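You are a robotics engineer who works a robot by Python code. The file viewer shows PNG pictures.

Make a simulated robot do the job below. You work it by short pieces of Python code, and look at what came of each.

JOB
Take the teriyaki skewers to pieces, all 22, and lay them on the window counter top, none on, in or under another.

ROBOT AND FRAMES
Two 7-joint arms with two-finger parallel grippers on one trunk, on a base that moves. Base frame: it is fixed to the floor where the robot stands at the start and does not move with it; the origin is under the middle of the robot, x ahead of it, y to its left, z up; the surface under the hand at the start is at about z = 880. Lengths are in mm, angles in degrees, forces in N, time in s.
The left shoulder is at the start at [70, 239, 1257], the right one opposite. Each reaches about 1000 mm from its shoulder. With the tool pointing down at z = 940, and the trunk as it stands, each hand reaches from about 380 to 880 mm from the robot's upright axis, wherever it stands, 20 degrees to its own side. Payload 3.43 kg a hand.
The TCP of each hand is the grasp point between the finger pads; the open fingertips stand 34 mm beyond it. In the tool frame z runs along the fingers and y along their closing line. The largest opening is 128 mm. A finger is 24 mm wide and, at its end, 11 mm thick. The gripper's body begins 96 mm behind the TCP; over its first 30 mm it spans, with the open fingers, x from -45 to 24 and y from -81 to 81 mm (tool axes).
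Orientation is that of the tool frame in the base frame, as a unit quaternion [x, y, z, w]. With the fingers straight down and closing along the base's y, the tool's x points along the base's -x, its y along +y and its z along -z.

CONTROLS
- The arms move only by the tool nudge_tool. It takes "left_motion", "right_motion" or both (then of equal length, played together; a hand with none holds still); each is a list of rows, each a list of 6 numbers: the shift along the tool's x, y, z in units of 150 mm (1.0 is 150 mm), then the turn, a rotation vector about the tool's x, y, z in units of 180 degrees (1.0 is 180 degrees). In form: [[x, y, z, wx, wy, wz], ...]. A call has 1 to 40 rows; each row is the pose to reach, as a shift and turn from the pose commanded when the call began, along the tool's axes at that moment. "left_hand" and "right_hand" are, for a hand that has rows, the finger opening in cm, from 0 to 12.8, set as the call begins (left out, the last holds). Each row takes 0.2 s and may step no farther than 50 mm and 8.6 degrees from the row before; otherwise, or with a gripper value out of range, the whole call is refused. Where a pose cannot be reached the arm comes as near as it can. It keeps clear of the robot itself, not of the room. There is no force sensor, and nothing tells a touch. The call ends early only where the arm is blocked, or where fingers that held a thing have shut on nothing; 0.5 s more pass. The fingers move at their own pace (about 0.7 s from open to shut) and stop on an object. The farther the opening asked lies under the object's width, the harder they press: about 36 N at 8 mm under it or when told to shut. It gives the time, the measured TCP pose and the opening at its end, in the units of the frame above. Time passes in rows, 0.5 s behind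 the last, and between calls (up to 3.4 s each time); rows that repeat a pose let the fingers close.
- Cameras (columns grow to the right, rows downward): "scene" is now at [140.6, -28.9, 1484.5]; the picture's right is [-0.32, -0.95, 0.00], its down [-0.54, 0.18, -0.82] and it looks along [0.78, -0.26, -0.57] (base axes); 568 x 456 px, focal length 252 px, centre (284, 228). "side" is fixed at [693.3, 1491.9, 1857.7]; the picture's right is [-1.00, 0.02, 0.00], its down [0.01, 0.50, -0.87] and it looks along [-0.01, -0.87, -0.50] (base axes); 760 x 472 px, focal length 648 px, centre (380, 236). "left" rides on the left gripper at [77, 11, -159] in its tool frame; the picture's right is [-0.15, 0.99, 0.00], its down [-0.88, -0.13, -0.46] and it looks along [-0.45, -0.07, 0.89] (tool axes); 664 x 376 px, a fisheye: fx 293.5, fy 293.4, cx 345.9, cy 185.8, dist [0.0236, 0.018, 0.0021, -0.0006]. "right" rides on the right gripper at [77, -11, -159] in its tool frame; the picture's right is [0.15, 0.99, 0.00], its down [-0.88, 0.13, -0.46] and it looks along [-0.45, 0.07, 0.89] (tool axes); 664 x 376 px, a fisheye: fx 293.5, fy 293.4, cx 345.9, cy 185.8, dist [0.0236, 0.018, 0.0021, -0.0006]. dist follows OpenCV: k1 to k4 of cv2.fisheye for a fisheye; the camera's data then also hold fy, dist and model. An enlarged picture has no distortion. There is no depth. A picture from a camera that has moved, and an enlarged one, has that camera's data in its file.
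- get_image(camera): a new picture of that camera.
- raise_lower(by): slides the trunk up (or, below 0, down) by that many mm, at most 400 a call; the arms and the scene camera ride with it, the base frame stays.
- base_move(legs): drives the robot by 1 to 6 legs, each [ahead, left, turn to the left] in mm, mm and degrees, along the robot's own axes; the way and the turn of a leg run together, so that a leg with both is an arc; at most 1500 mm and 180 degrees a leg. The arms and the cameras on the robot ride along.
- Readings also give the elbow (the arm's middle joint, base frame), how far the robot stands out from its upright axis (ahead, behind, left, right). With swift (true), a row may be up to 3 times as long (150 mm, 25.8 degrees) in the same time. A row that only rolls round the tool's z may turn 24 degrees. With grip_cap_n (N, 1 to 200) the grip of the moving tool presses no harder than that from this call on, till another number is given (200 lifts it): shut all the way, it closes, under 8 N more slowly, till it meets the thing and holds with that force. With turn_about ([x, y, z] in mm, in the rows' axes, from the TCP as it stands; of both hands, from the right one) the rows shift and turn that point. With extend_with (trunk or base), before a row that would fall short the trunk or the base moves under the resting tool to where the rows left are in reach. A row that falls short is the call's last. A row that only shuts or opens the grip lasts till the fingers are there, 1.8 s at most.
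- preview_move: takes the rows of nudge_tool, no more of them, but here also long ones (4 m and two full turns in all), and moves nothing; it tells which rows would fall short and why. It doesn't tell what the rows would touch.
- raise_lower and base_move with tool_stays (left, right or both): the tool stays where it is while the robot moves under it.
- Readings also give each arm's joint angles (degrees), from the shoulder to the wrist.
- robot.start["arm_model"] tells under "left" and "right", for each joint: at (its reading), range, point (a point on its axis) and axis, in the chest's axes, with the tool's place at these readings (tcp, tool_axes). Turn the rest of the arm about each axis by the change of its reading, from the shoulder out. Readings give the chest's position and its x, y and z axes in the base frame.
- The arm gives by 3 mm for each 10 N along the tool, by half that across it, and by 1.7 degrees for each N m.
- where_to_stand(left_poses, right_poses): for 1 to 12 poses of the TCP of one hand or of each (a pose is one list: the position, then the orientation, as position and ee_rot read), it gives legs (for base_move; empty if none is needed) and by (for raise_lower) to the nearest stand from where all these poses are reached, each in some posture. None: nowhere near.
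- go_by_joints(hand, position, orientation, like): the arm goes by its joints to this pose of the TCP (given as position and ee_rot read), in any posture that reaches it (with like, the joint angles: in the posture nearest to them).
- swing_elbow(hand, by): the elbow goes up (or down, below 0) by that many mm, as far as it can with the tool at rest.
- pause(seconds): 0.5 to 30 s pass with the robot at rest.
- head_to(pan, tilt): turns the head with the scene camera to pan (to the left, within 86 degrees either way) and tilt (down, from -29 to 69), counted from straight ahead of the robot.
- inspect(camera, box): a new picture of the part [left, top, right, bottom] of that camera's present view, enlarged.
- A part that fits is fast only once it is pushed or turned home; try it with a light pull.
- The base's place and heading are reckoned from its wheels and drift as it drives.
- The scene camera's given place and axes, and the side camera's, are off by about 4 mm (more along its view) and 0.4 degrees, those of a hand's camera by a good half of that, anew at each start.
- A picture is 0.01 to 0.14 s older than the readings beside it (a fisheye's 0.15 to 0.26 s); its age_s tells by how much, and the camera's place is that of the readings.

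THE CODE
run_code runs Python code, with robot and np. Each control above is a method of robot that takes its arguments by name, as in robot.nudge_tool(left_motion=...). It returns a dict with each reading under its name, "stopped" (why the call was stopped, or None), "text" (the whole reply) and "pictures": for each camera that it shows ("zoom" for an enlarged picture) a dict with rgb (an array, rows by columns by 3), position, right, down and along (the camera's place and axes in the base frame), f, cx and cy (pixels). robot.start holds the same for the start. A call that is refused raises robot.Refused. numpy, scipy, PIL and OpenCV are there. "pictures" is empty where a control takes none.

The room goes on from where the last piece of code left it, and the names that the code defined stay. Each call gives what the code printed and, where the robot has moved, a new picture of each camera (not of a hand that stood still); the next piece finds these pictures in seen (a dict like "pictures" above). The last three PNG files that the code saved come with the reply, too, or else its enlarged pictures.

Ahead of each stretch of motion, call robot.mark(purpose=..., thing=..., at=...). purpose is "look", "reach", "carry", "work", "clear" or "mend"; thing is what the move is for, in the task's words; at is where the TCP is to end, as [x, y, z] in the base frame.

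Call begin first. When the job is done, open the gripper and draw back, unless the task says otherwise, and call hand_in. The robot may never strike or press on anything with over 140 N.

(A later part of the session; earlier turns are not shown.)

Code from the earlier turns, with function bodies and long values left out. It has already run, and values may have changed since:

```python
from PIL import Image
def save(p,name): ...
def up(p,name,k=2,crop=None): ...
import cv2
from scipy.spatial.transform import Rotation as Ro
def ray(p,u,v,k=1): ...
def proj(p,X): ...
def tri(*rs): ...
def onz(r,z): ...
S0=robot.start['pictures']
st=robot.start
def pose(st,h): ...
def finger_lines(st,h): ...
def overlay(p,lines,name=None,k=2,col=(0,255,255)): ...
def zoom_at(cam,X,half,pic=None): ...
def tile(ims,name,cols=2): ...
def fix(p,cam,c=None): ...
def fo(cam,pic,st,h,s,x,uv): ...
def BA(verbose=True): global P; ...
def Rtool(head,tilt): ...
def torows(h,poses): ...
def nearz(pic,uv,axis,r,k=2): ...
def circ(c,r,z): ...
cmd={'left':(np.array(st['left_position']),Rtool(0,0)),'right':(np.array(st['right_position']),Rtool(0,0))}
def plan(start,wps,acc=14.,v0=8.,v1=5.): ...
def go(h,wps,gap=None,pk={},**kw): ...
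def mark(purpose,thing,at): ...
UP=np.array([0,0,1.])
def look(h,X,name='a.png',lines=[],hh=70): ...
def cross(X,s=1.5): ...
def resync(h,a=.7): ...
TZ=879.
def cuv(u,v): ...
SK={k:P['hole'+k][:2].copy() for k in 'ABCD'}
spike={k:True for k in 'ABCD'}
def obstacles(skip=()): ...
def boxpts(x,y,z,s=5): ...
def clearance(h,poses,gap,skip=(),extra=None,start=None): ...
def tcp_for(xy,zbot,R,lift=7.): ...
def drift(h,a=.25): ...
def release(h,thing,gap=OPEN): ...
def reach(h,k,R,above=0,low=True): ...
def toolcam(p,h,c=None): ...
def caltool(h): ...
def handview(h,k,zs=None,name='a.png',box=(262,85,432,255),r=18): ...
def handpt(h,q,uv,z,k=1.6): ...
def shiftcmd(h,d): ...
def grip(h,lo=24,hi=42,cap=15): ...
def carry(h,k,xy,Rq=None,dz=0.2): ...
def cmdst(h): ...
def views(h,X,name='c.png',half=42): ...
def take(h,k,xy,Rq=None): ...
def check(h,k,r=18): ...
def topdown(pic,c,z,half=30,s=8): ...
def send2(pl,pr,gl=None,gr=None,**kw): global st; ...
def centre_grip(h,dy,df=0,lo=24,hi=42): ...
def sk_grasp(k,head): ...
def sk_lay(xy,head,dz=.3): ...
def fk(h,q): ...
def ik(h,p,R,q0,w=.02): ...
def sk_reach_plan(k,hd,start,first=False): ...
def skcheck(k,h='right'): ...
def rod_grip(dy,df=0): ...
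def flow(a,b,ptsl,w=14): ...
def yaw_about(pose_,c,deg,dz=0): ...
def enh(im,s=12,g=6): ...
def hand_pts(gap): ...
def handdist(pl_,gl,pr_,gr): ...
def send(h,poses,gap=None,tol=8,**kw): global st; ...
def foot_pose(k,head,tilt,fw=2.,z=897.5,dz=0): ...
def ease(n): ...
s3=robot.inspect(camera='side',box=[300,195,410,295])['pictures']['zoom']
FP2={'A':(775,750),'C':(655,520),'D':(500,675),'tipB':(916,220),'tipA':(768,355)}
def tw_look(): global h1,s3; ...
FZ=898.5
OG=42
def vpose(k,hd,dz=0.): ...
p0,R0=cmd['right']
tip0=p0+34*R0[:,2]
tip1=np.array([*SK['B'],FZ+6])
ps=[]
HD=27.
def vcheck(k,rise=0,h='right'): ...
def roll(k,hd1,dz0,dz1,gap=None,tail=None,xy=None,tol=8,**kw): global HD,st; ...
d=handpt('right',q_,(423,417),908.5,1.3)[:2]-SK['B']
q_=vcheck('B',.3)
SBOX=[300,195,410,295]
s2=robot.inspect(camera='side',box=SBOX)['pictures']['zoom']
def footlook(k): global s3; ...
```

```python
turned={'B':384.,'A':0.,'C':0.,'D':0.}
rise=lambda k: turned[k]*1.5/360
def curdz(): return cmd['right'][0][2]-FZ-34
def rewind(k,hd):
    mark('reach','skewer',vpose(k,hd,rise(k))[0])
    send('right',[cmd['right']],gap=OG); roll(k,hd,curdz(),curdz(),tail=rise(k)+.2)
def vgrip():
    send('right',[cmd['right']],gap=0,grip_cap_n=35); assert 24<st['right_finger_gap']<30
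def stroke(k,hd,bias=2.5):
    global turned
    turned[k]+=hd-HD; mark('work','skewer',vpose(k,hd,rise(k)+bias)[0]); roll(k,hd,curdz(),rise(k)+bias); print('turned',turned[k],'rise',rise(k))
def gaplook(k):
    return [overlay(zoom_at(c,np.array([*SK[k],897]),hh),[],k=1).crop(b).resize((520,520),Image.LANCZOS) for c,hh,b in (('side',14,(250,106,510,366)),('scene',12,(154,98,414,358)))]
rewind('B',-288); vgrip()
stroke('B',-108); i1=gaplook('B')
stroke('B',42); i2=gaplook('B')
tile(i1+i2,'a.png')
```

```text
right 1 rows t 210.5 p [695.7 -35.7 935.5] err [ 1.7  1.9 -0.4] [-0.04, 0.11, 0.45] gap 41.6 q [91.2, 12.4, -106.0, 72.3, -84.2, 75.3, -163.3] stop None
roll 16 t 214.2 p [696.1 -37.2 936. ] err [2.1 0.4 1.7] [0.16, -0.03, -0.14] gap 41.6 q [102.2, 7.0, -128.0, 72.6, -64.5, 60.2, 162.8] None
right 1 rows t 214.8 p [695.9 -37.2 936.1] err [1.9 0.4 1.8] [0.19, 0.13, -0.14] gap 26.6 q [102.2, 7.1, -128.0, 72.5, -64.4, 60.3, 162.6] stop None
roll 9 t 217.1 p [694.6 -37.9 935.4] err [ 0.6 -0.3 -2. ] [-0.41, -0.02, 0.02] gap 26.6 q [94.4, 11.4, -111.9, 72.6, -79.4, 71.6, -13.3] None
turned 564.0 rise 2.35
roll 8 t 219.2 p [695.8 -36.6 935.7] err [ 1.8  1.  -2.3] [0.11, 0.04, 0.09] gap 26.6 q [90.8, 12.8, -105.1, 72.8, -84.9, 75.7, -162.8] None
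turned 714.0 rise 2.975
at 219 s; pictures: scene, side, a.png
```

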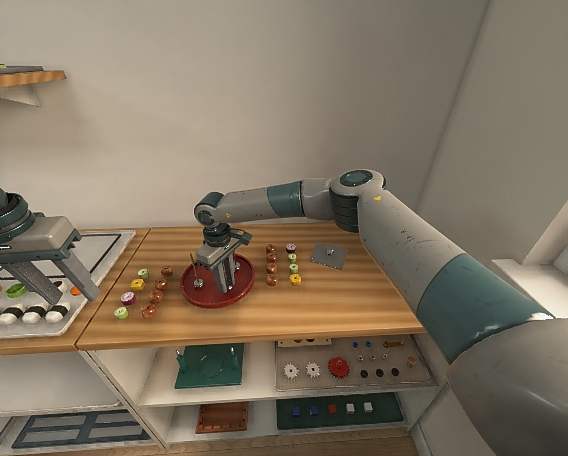

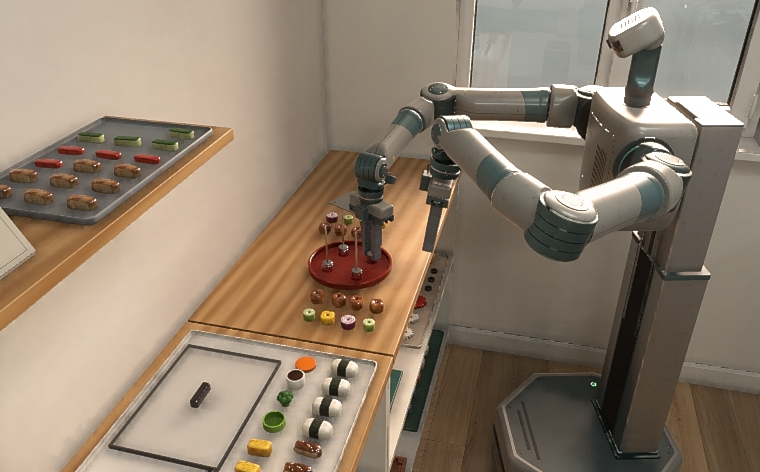

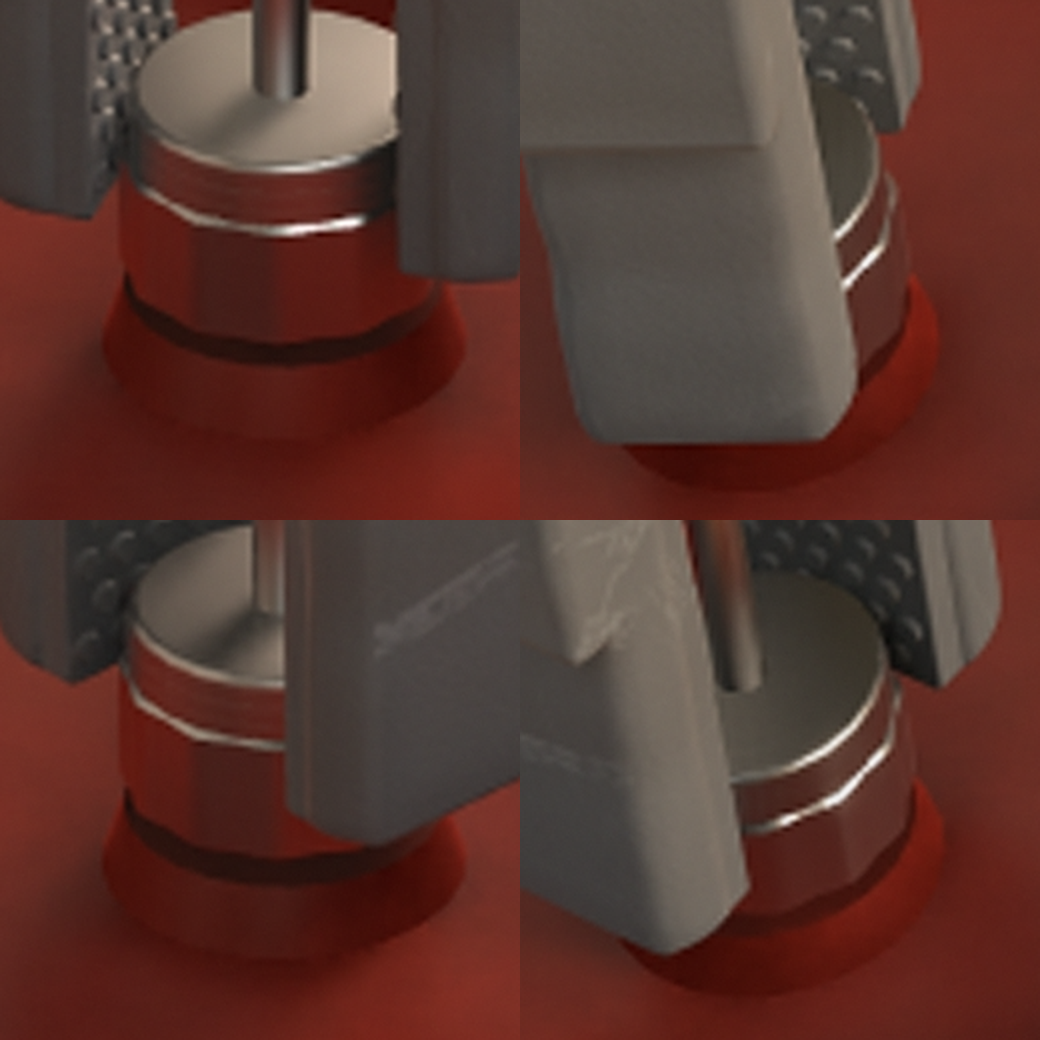

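```python
rewind('B',-288); vgrip()
stroke('B',-198); i1=gaplook('B')
z=robot.inspect(camera='right',box=[292,110,402,220])['pictures']['zoom']
tile(i1+[overlay(z,[],k=.78)],'a.png',3)
```

```text
right 1 rows t 220.2 p [695.9 -37.7 939.9] err [ 1.9 -0.1  1.9] [0.07, 0.15, 0.2] gap 41.3 q [90.9, 12.7, -105.0, 72.6, -84.7, 76.0, -163.0] stop None
roll 16 t 223.8 p [696.4 -37.6 936.5] err [2.4 0.  0.8] [0.0, 0.0, -0.07] gap 41.3 q [101.9, 7.3, -127.1, 72.5, -65.5, 61.1, 162.9] None
right 1 rows t 224.4 p [696.  -37.9 936.5] err [ 2.  -0.3  0.8] [-0.13, 0.19, 0.02] gap 26.6 q [101.9, 7.3, -127.0, 72.4, -65.4, 61.3, 162.8] stop None
roll 5 t 226.0 p [695.9 -37.9 936.8] err [ 1.9 -0.3 -1.6] [-0.06, 0.36, 0.28] gap 26.6 q [97.6, 10.0, -118.1, 72.5, -73.8, 67.3, 75.0] None
turned 804.0 rise 3.35
at 226 s; pictures: scene, right, side, a.png
```

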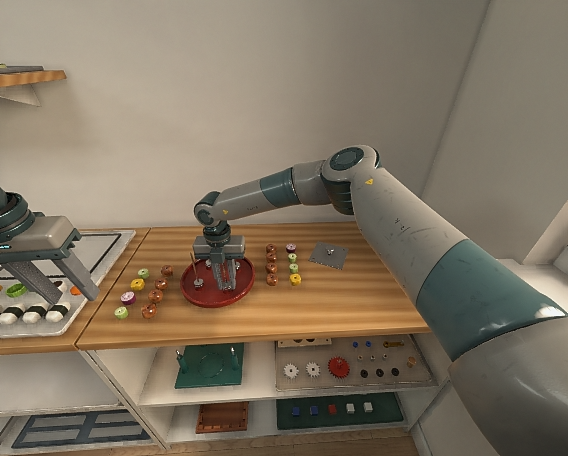

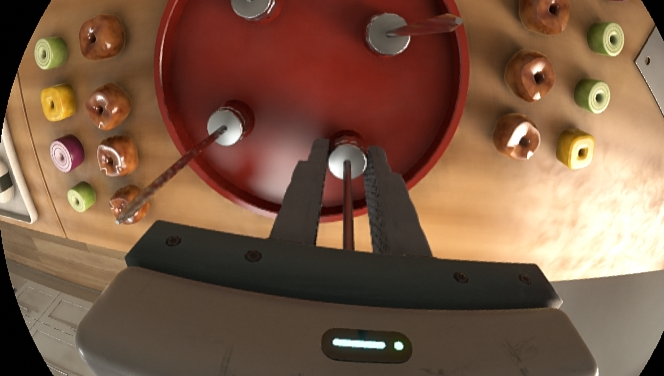

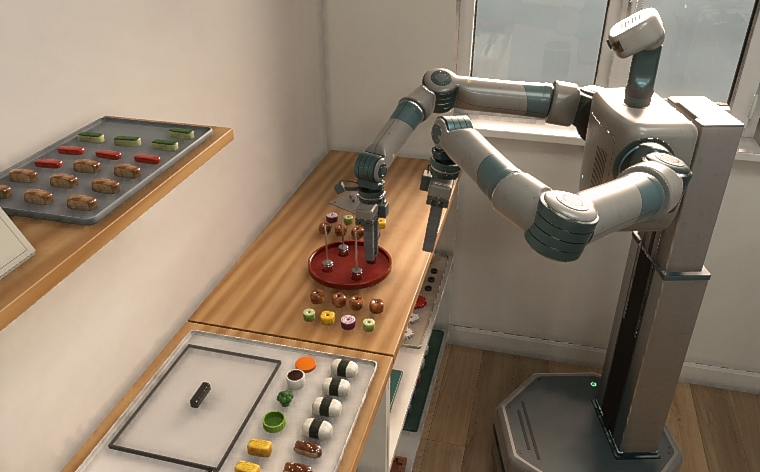

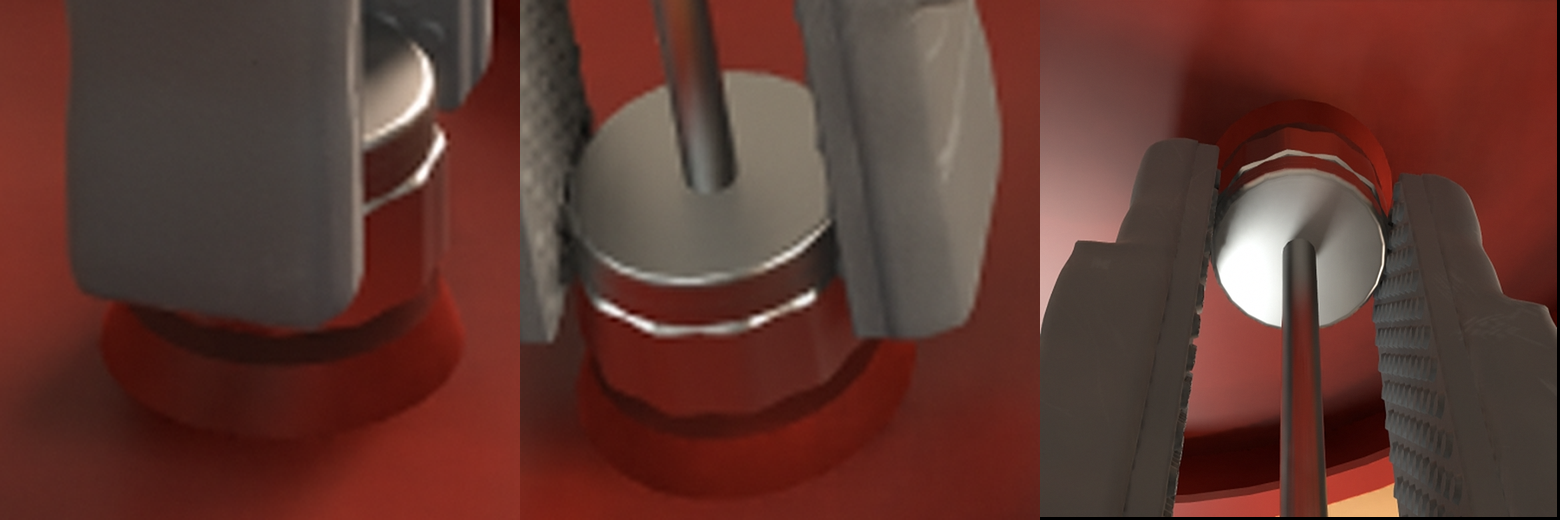

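```python
stroke('B',-78); i1=gaplook('B')
tile(i1,'a.png')
```

```text
roll 7 t 227.8 p [695.5 -37.1 937.8] err [ 1.5  0.5 -1.1] [-0.32, -0.03, 0.02] gap 26.6 q [93.3, 11.9, -109.6, 72.8, -81.4, 72.9, -43.0] None
turned 924.0 rise 3.85
at 228 s; pictures: scene, right, side, a.png
```

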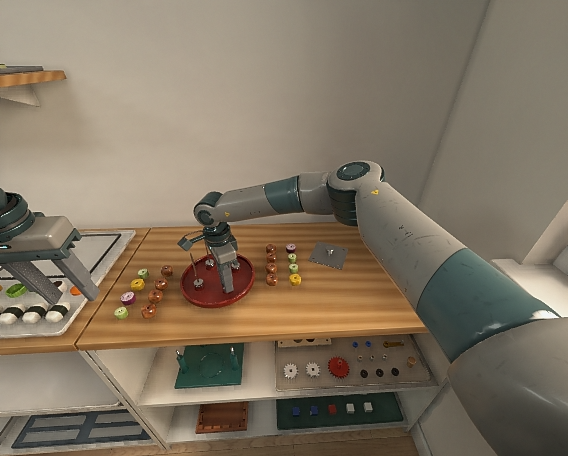

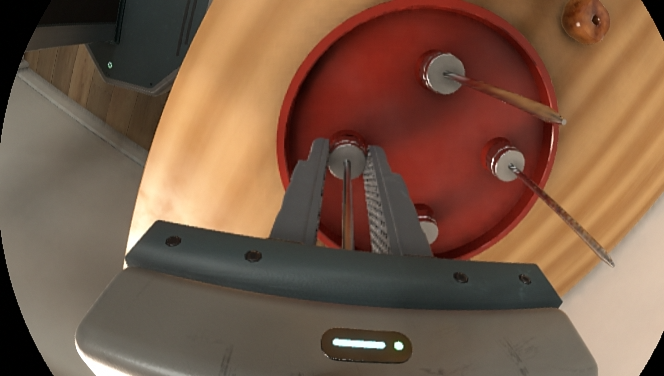

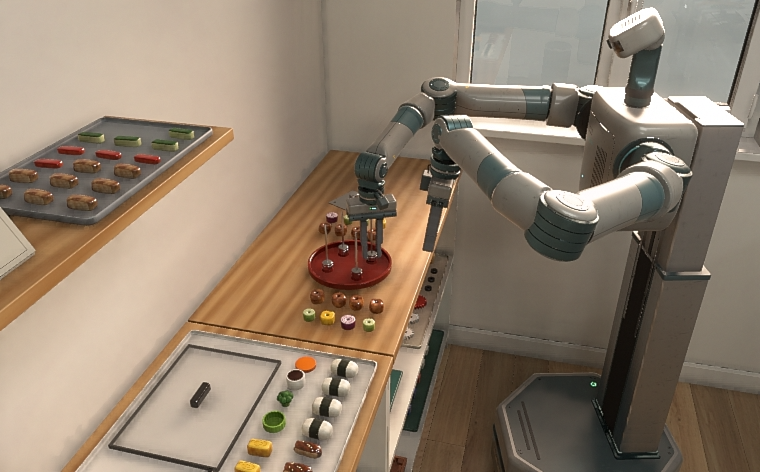

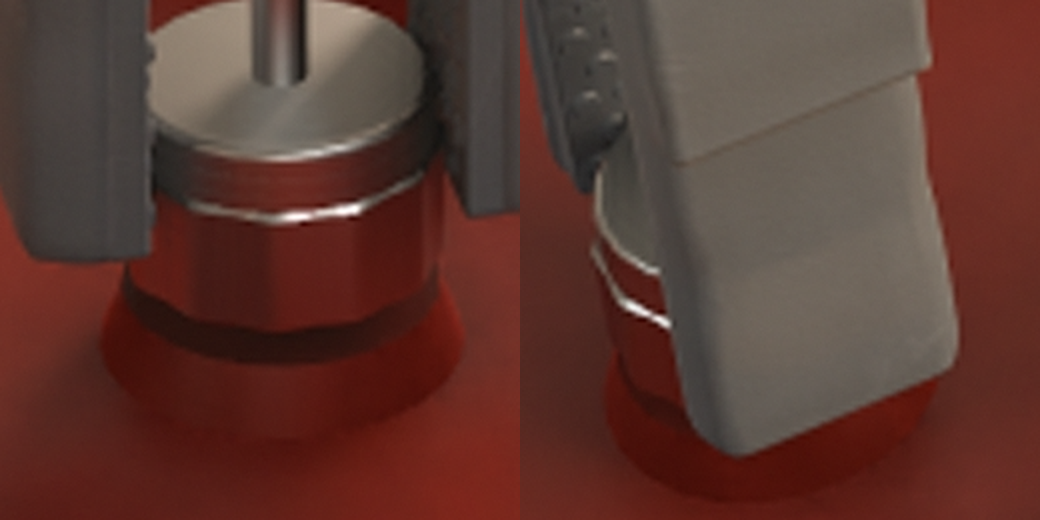

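```python
rise=lambda k: turned[k]*1.25/360
stroke('B',42,bias=3.2); i1=gaplook('B')
tile(i1,'a.png')
```

```text
roll 7 t 229.7 p [695.7 -37.  938.2] err [ 1.7  0.6 -1.1] [-0.12, 0.32, -0.06] gap 26.6 q [90.9, 12.6, -105.2, 72.6, -84.6, 76.0, -162.9] None
turned 1044.0 rise 3.625
at 230 s; pictures: scene, right, side, a.png
```

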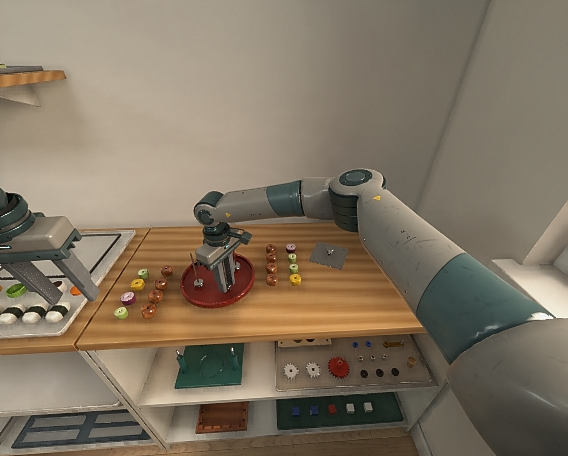

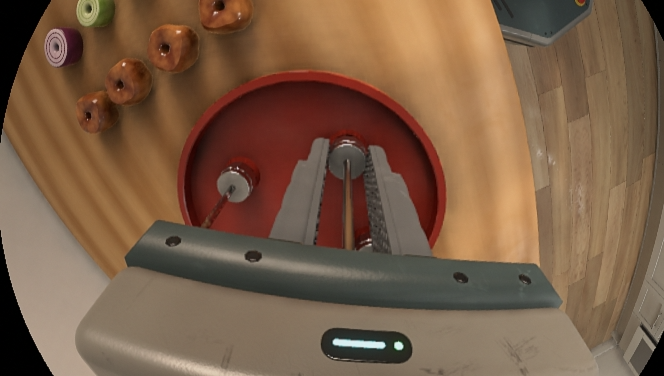

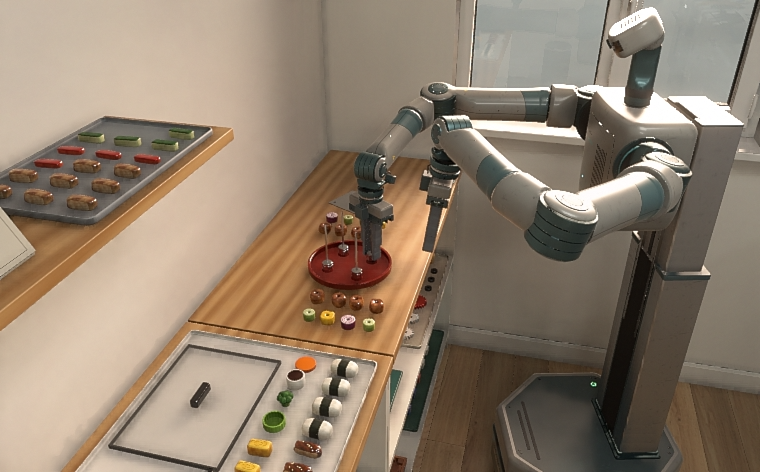

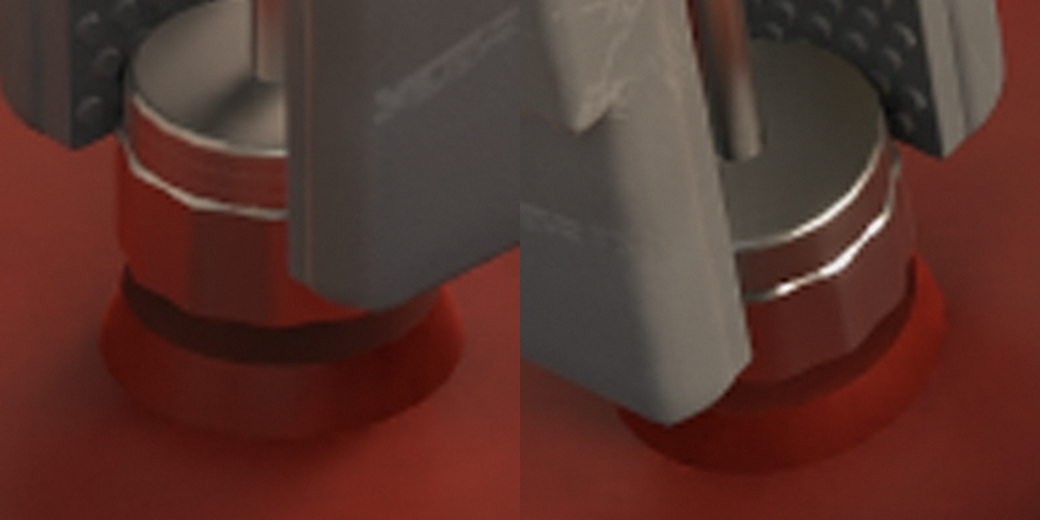

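```python
rewind('B',-288); vgrip()
stroke('B',-228,3); i1=gaplook('B')
tile(i1,'a.png')
```

```text
right 1 rows t 230.7 p [696.9 -37.9 940.7] err [ 2.9 -0.3  1.4] [-0.23, 0.28, 0.09] gap 41.4 q [91.1, 12.5, -105.1, 72.3, -84.4, 76.3, -163.1] stop None
roll 16 t 234.3 p [696.8 -36.  937.6] err [2.8 1.6 1.3] [-0.09, -0.07, -0.14] gap 41.4 q [101.5, 7.5, -126.3, 72.5, -66.3, 61.6, 163.4] None
right 1 rows t 235.3 p [696.7 -35.8 937.7] err [2.7 1.8 1.4] [-0.16, 0.03, 0.02] gap 26.4 q [101.5, 7.4, -126.3, 72.4, -66.3, 61.7, 163.3] stop None
roll 4 t 236.7 p [694.1 -37.2 936.6] err [ 0.1  0.4 -2.7] [-0.26, -0.01, 0.35] gap 26.4 q [98.3, 9.5, -119.6, 72.7, -72.8, 66.1, 105.1] None
turned 1104.0 rise 3.8333333333333335
at 237 s; pictures: scene, right, side, a.png
```

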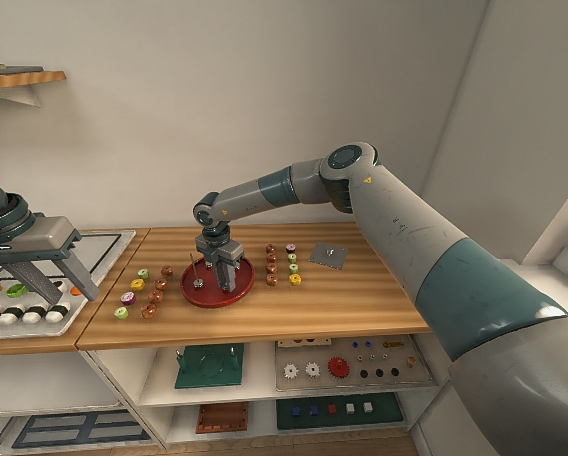

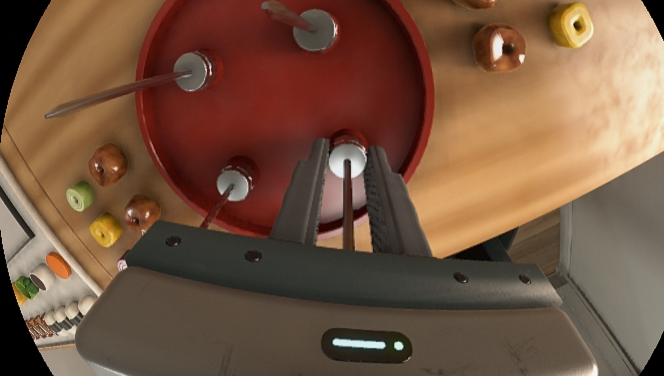

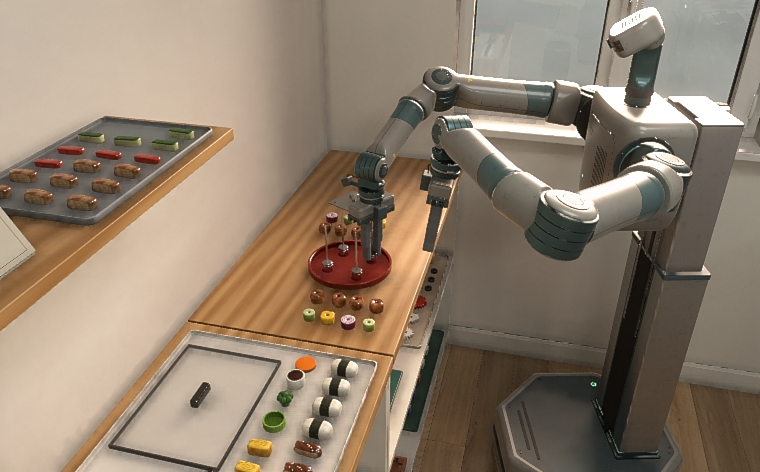

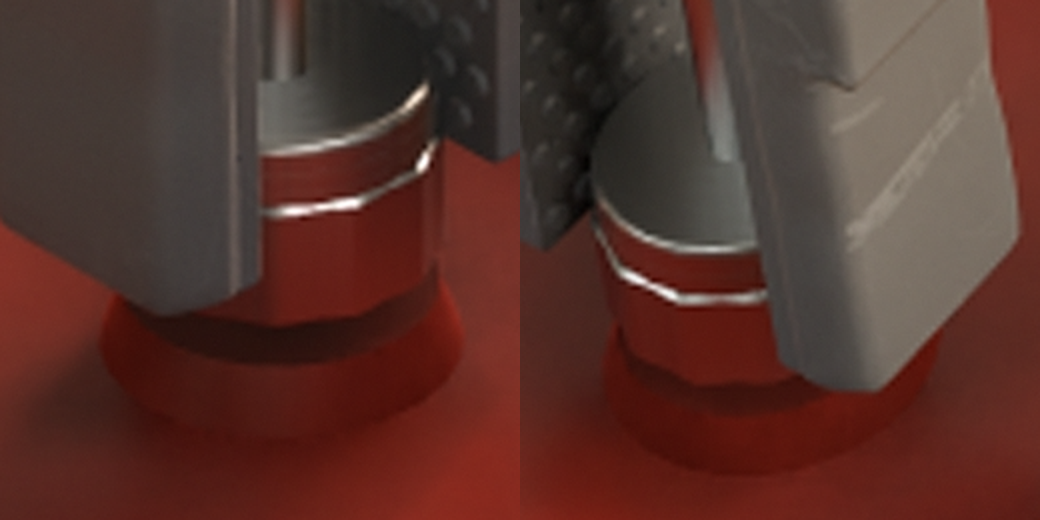

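```python
stroke('B',-63,3); i1=gaplook('B')
stroke('B',42,3); i2=gaplook('B')
tile(i1+i2,'a.png')
```

```text
roll 9 t 238.9 p [695.5 -37.9 938.7] err [ 1.5 -0.3 -1.2] [-0.2, 0.12, 0.07] gap 26.4 q [93.0, 12.0, -109.2, 72.6, -81.6, 73.3, -58.3] None
turned 1269.0 rise 4.40625
roll 6 t 240.6 p [697.  -36.7 938.3] err [ 3.   0.9 -2. ] [-0.17, -0.19, -0.06] gap 26.4 q [90.9, 12.8, -104.8, 73.0, -85.2, 76.1, -162.5] None
turned 1374.0 rise 4.770833333333333
at 241 s; pictures: scene, right, side, a.png
```

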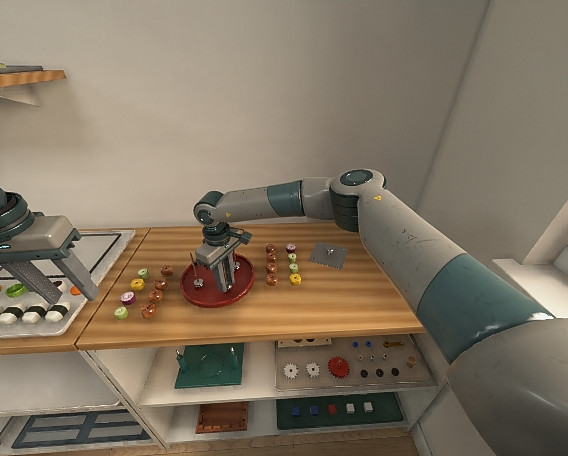

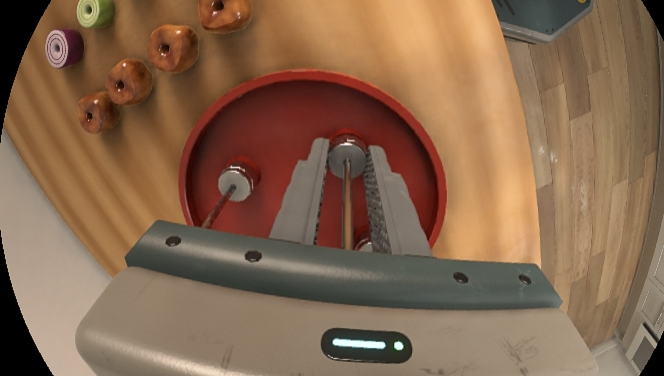

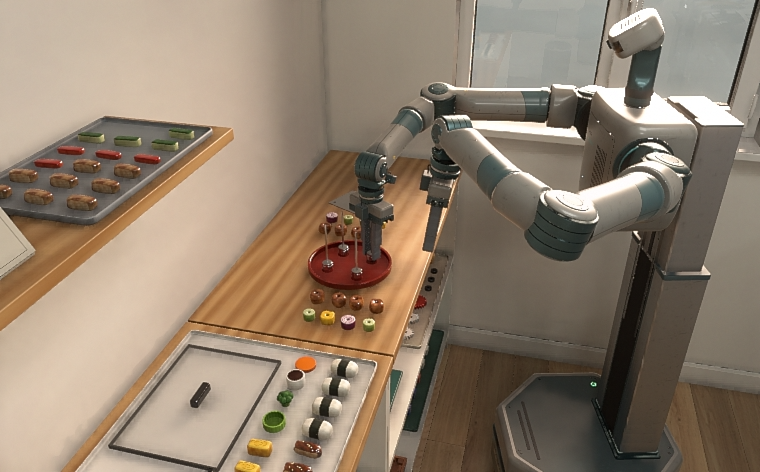

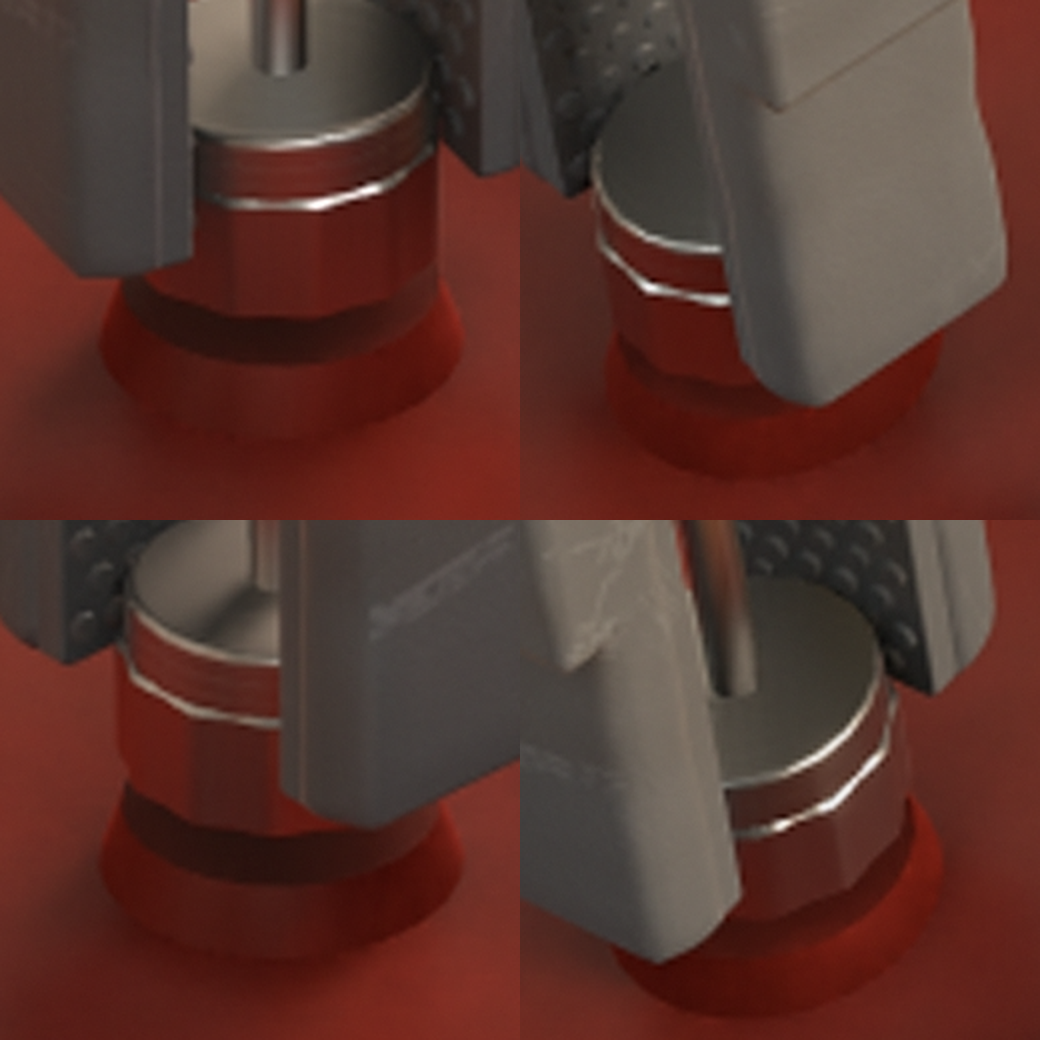

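```python
from scipy.signal import find_peaks
def meas_rise(k,show=False):
    z=fix(zoom_at('side',np.array([*SK[k],897]),14),'side'); G=np.asarray(z['rgb'])[:,:,1].astype('float32')
    d=z['position'][:2]-SK[k];d/=np.linalg.norm(d);n=np.array([d[1],-d[0]])
    zz=np.arange(899,922,.1);prof=[]
    for v in zz:
        uv=np.array([proj(z,[*(SK[k]+d*13.9+n*o),v]) for o in (.2,.6,1.)],'float32')
        prof.append(cv2.remap(G,uv[:,:1].copy(),uv[:,1:].copy(),cv2.INTER_LINEAR).mean())
    pk,_=find_peaks(np.array(prof),prominence=22)
    return round(float(zz[pk[0]]-Z0),2) if len(pk) else None
Z0=902.0;m=meas_rise('B');print(m,rise('B'));Z0+=m-rise('B')
def unscrew(k,nmax,stops=(-108,42)):
    for i in range(nmax):
        rewind(k,-288); vgrip()
        for hd in stops:
            stroke(k,hd,3); m=meas_rise(k); print('MEASURED',m,'thread',round(rise(k),2))
            if m is None or abs(m-rise(k))>.9: return True
    return False
print(unscrew('B',2)); tile(gaplook('B'),'a.png')
```

```text
4.8 4.770833333333333
right 1 rows t 241.4 p [696.4 -36.5 939.8] err [ 2.4  1.1 -0.5] [-0.21, -0.08, -0.06] gap 41.6 q [91.0, 12.7, -104.7, 72.8, -85.0, 76.3, -162.6] stop None
roll 16 t 245.2 p [695.4 -38.3 937.3] err [ 1.4 -0.7 -0.2] [-0.16, 0.03, 0.02] gap 41.6 q [101.5, 7.8, -126.0, 72.8, -66.6, 61.8, 163.5] None
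right 1 rows t 246.2 p [695.7 -37.9 937.4] err [ 1.7 -0.3 -0.1] [-0.16, 0.03, 0.02] gap 26.6 q [101.5, 7.7, -126.0, 72.6, -66.6, 61.9, 163.4] stop None
roll 9 t 248.6 p [696.  -37.5 940. ] err [ 2.   0.1 -0.9] [-0.11, 0.35, 0.18] gap 26.6 q [94.3, 11.4, -111.2, 72.3, -79.5, 72.2, -13.6] None
turned 1554.0 rise 5.395833333333333
MEASURED 6.57 thread 5.4
True
at 249 s; pictures: scene, right, side, a.png
```

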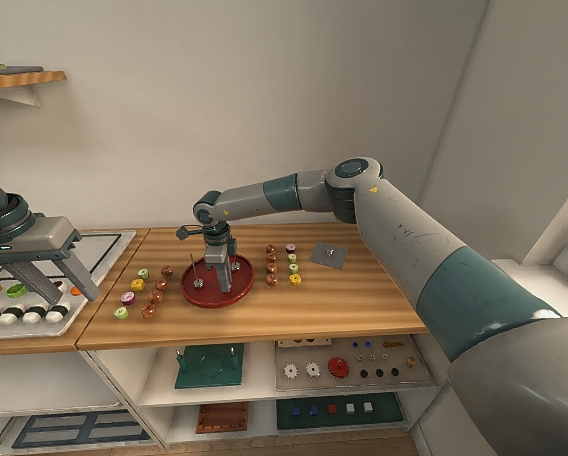

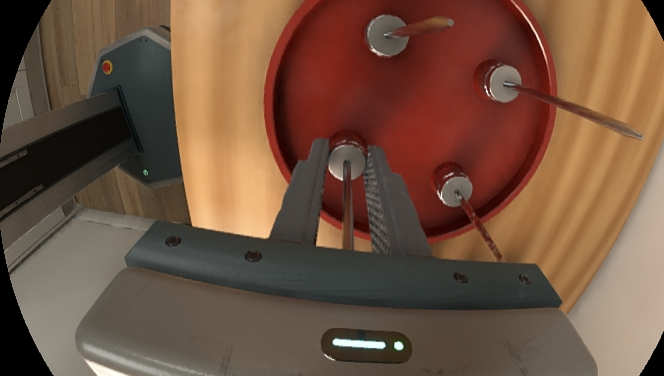

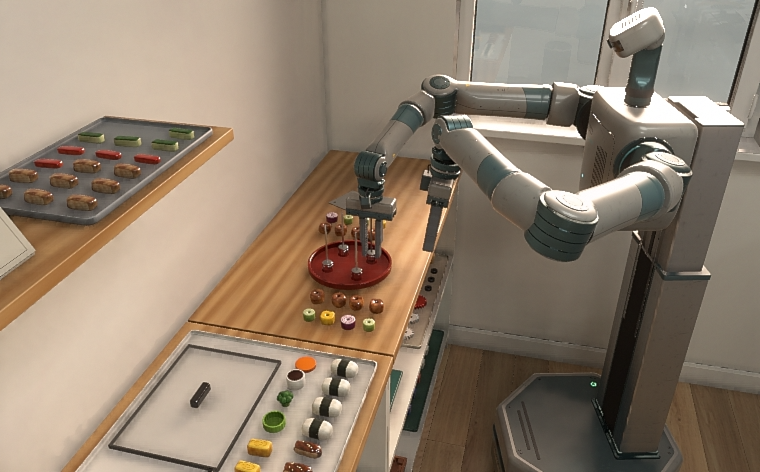

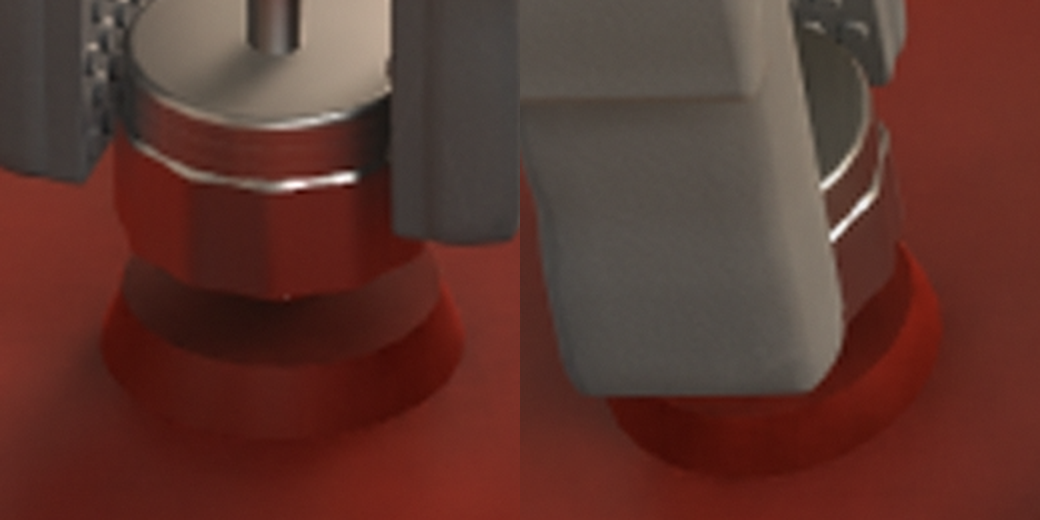

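```python
mark('carry','skewer',vpose('B',HD,40)[0])
d0=curdz();send('right',[vpose('B',HD,d0+2.5),vpose('B',HD,d0+6)]);m=meas_rise('B');print(m)
assert m>10.5
send('right',[vpose('B',HD,22),vpose('B',HD,34),vpose('B',HD,42)])
z=zoom_at('side',np.array([*SK['B'],915]),20);up(z,'a.png',1.5)
w1=robot.inspect(camera='side',box=[440,60,640,184])['pictures']['zoom'];up(w1,'b.png',1.5)
print(tri(ray(fix(S0['scene'],'scene'),491,261),ray(fix(S0['side'],'side'),463,122)))
for uv in ((491,261),(510,259),(531,290)): print([onz(ray(fix(S0['scene'],'scene'),*uv),zz) for zz in (950,1000,1050)])
```

```text
right 2 rows t 249.3 p [696.3 -36.6 945. ] err [ 2.3  1.  -1.9] [-0.13, 0.19, 0.02] gap 26.6 q [94.6, 11.5, -111.0, 72.6, -79.4, 72.5, -13.4] stop None
10.67
right 3 rows t 250.5 p [696.2 -37.1 977.1] err [2.2 0.5 2.6] [-0.13, 0.19, 0.02] gap 26.6 q [96.9, 12.0, -109.8, 73.4, -78.0, 74.7, -13.4] stop None
(array([ 388.2, -600. , 1093.5]), [array([ 4.1, -3.5,  7.9]), array([-4.1,  3.5, -7.9])])
[array([ 490.7, -829.5,  950. ]), array([ 458.2, -754.9, 1000. ]), array([ 425.7, -680.3, 1050. ])]
[array([ 478.4, -894.9,  950. ]), array([ 447. , -814.1, 1000. ]), array([ 415.7, -733.4, 1050. ])]
[array([ 370.6, -821.7,  950. ]), array([ 349.3, -747.8, 1000. ]), array([ 328.1, -673.9, 1050. ])]
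at 251 s; pictures: scene, right, side, a.png, b.png
```

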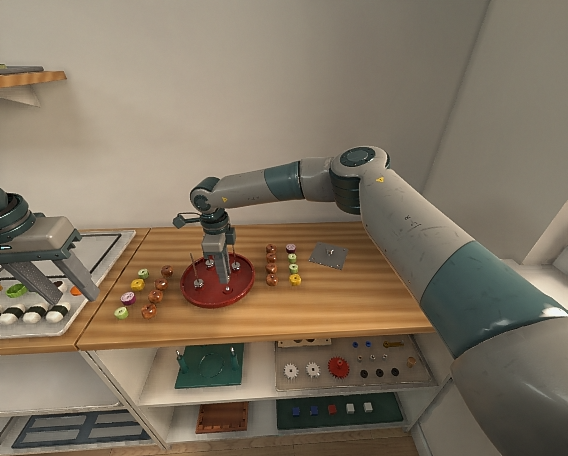

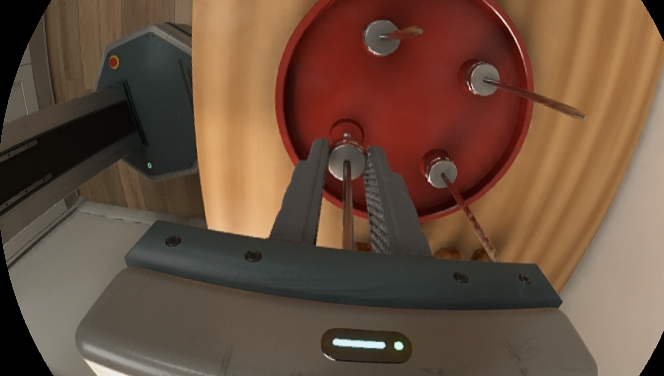

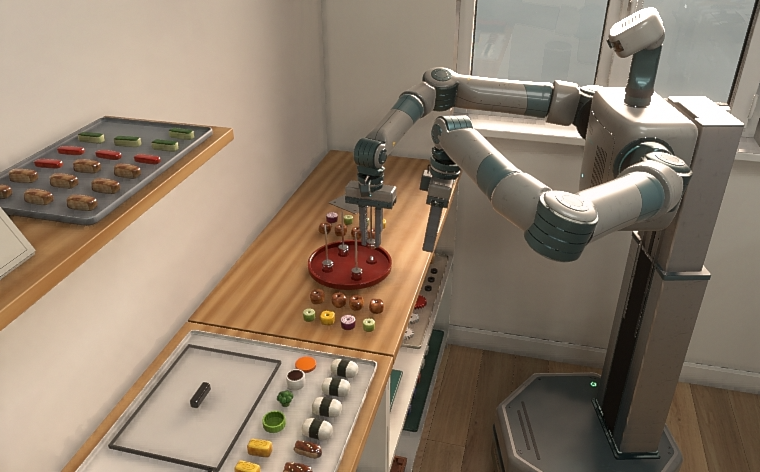

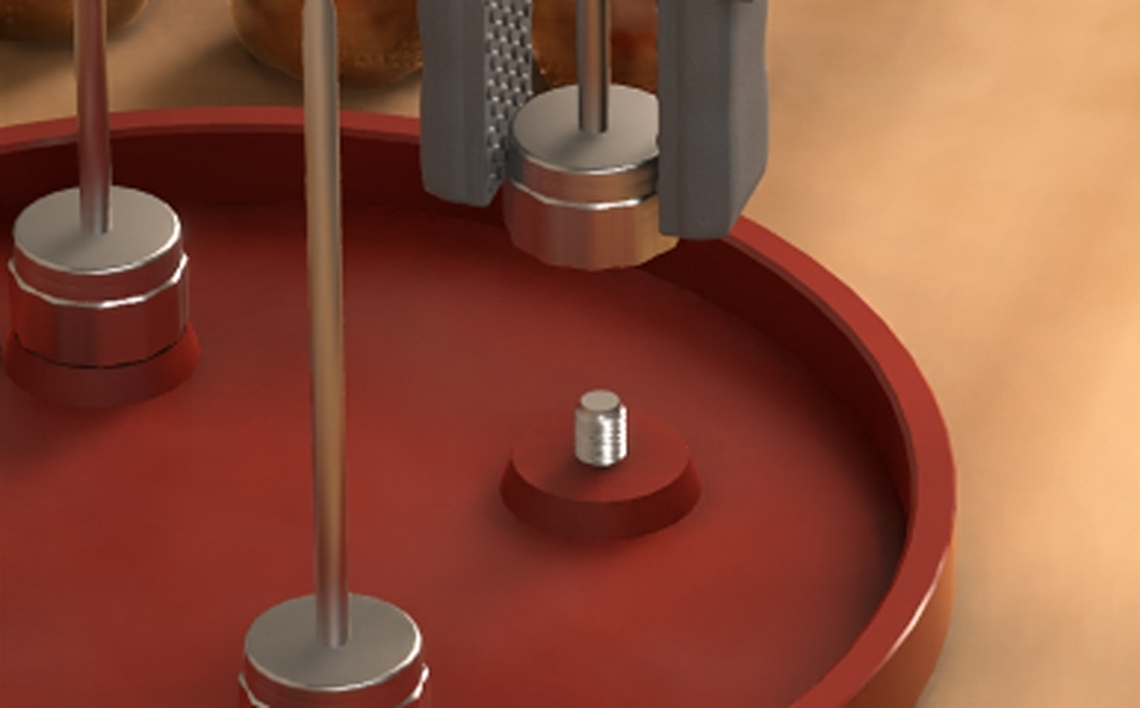

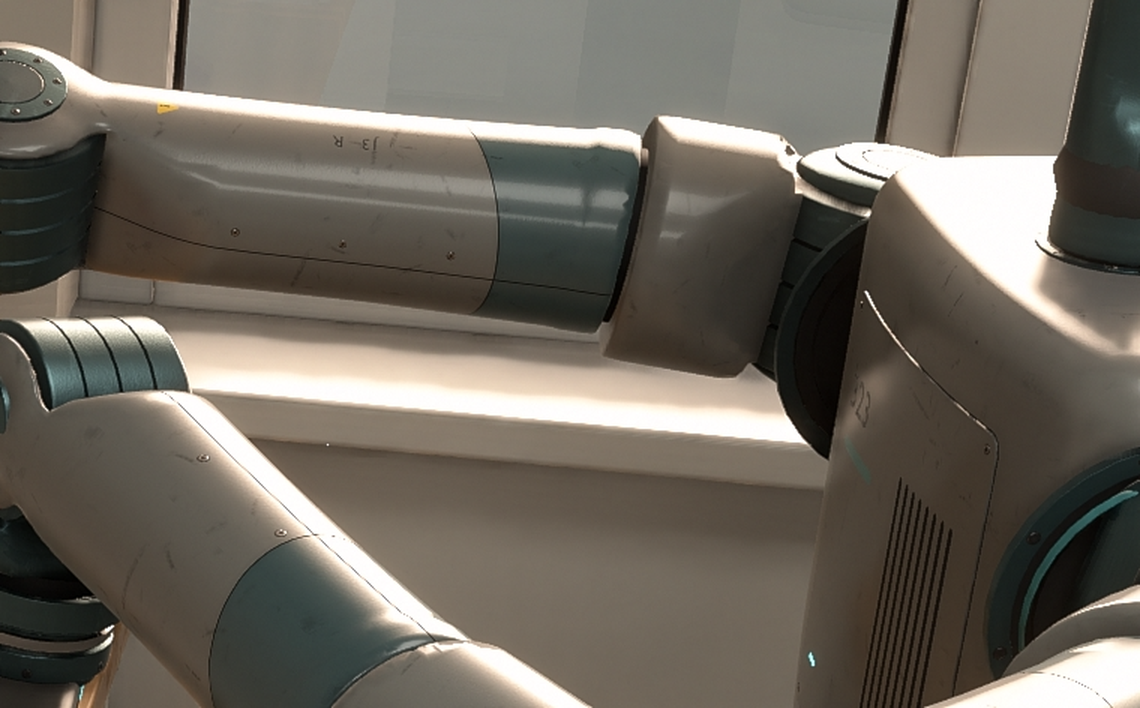

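```python
zb_=nearz(fix(z,'side'),(598,269),SK['B'],14.3,1.5);print('foot bottom',zb_,'under TCP',cmd['right'][0][2]-zb_)
spike['B']=False
def hand_pts(gap):
    g=gap/2;Q=[]
    for s in (-1,1):
        Q+=[boxpts((-12,12),(s*g,s*(g+11)),(4,34),4),boxpts((-12.5,12.5),(s*g,s*(g+18)),(-45,4)),boxpts((-13,13),(s*g,s*(g+20)),(-96,-45))]
    Q+=[boxpts((-25,25),(-65,65),(-150,-96),5),boxpts((-45,-24),(-20,20),(-150,-101),5),boxpts((55,105),(-35,35),(-200,-145),10),boxpts((-45,45),(-45,45),(-280,-150),15)]
    return np.vstack(Q)
def vmove(wps,hd1,gap=None,cgap=OG,extra=None,frac=(.15,.8),skip=(),need=5,pk={}):
    """upright tool: follow the waypoints and roll to hd1 on the way"""
    global st,HD
    h='right';p0,R0=cmd[h]
    ps=plan(cmd[h],[(w[0],R0,w[1],w[2]) for w in wps],**pk);n=len(ps)
    i0=int(round(frac[0]*n));i1=int(round(frac[1]*n));S=np.r_[np.zeros(i0),ease(i1-i0),np.ones(n-i1)]
    a=hd1-HD; assert np.abs(np.diff(np.r_[0,S])*a).max()<23.5,(n,a)
    poses=[(p,Rtool(HD+a*s,0)) for (p,_),s in zip(ps,S)]
    c=clearance(h,poses,cgap,skip=skip,extra=extra);print('clear',c); assert all(v>need for v,nn in c if nn!='table')
    args={'right_motion':[[*map(float,R0.T@(p-p0)/150),0.,0.,float(-a*s/180)] for (p,_),s in zip(ps,S)]}
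    pv=robot.preview_move(**args)['text']; assert pv.startswith('every'),pv
    if gap is not None: args['right_hand']=gap/10
    st=robot.nudge_tool(**args);HD=hd1;cmd[h]=poses[-1]
    pm,R=pose(st,h);e=pm-cmd[h][0]
    print('vmove',n,'t',st['clock'],'p',pm,'err',e,np.degrees(Ro.from_matrix(R@cmd[h][1].T).as_rotvec()).round(2).tolist(),'gap',st['right_finger_gap'],'q',st['right_joint angles'],'elbow',st['right_elbow'],st['stopped'])
    if st['stopped'] or np.linalg.norm(e)>8: print(st['text']);raise RuntimeError('stopped')
FOOT=np.array([X for zz in (25,42) for X in circ((0,0),14.5,zz)])
slotsS=[cuv(-652,174),cuv(-652,108),cuv(-572,108),cuv(-492,108)]
def set_down(xy,hd,under=42.):
    T=np.array([*xy,TZ+under]);p0=cmd['right'][0]
    mark('carry','skewer',T)
    w=[] if p0[2]>970 else [(np.array([*p0[:2],985]),24,(22,35))]
    vmove(w+[(np.array([*xy,978]),40,(45,30)),(T+UP*14,30,0),(T,12,0)],hd,cgap=27,extra=FOOT,skip=('tray',)+tuple('sock'+k for k in 'ABCD' if not spike[k]),frac=(.25 if w else .05,.75),pk=dict(v1=3))
set_down(slotsS[0],-195)
z=zoom_at('side',np.array([*slotsS[0],890]),14);z2_=zoom_at('scene',np.array([*slotsS[0],890]),12);tile([overlay(z,[],k=1),overlay(z2_,[],k=1)],'a.png')
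```

```text
foot bottom 932.7684973518217 under TCP 41.73150264817832
clear [(0.0, 'table'), (28.9, 'chickenC0'), (34.6, 'pineappleC1'), (42.8, 'chickenC2')]
Traceback (most recent call last):
  File "code68", line 32, in <module>
    set_down(slotsS[0],-195)
    ~~~~~~~~^^^^^^^^^^^^^^^^
  File "code68", line 31, in set_down
    vmove(w+[(np.array([*xy,978]),40,(45,30)),(T+UP*14,30,0),(T,12,0)],hd,cgap=27,extra=FOOT,skip=('tray',)+tuple('sock'+k for k in 'ABCD' if not spike[k]),frac=(.25 if w else .05,.75),pk=dict(v1=3))
    ~~~~~^^^^^^^^^^^^^^^^^^^^^^^^^^^^^^^^^^^^^^^^^^^^^^^^^^^^^^^^^^^^^^^^^^^^^^^^^^^^^^^^^^^^^^^^^^^^^^^^^^^^^^^^^^^^^^^^^^^^^^^^^^^^^^^^^^^^^^^^^^^^^^^^^^^^^^^^^^^^^^^^^^^^^^^^^^^^^^^^^^^^^^^^^^^^^^
  File "code68", line 21, in vmove
    st=robot.nudge_tool(**args);HD=hd1;cmd[h]=poses[-1]
Refused: row 3 steps farther than a row can; nothing moved
at 251 s; pictures: scene, side
```

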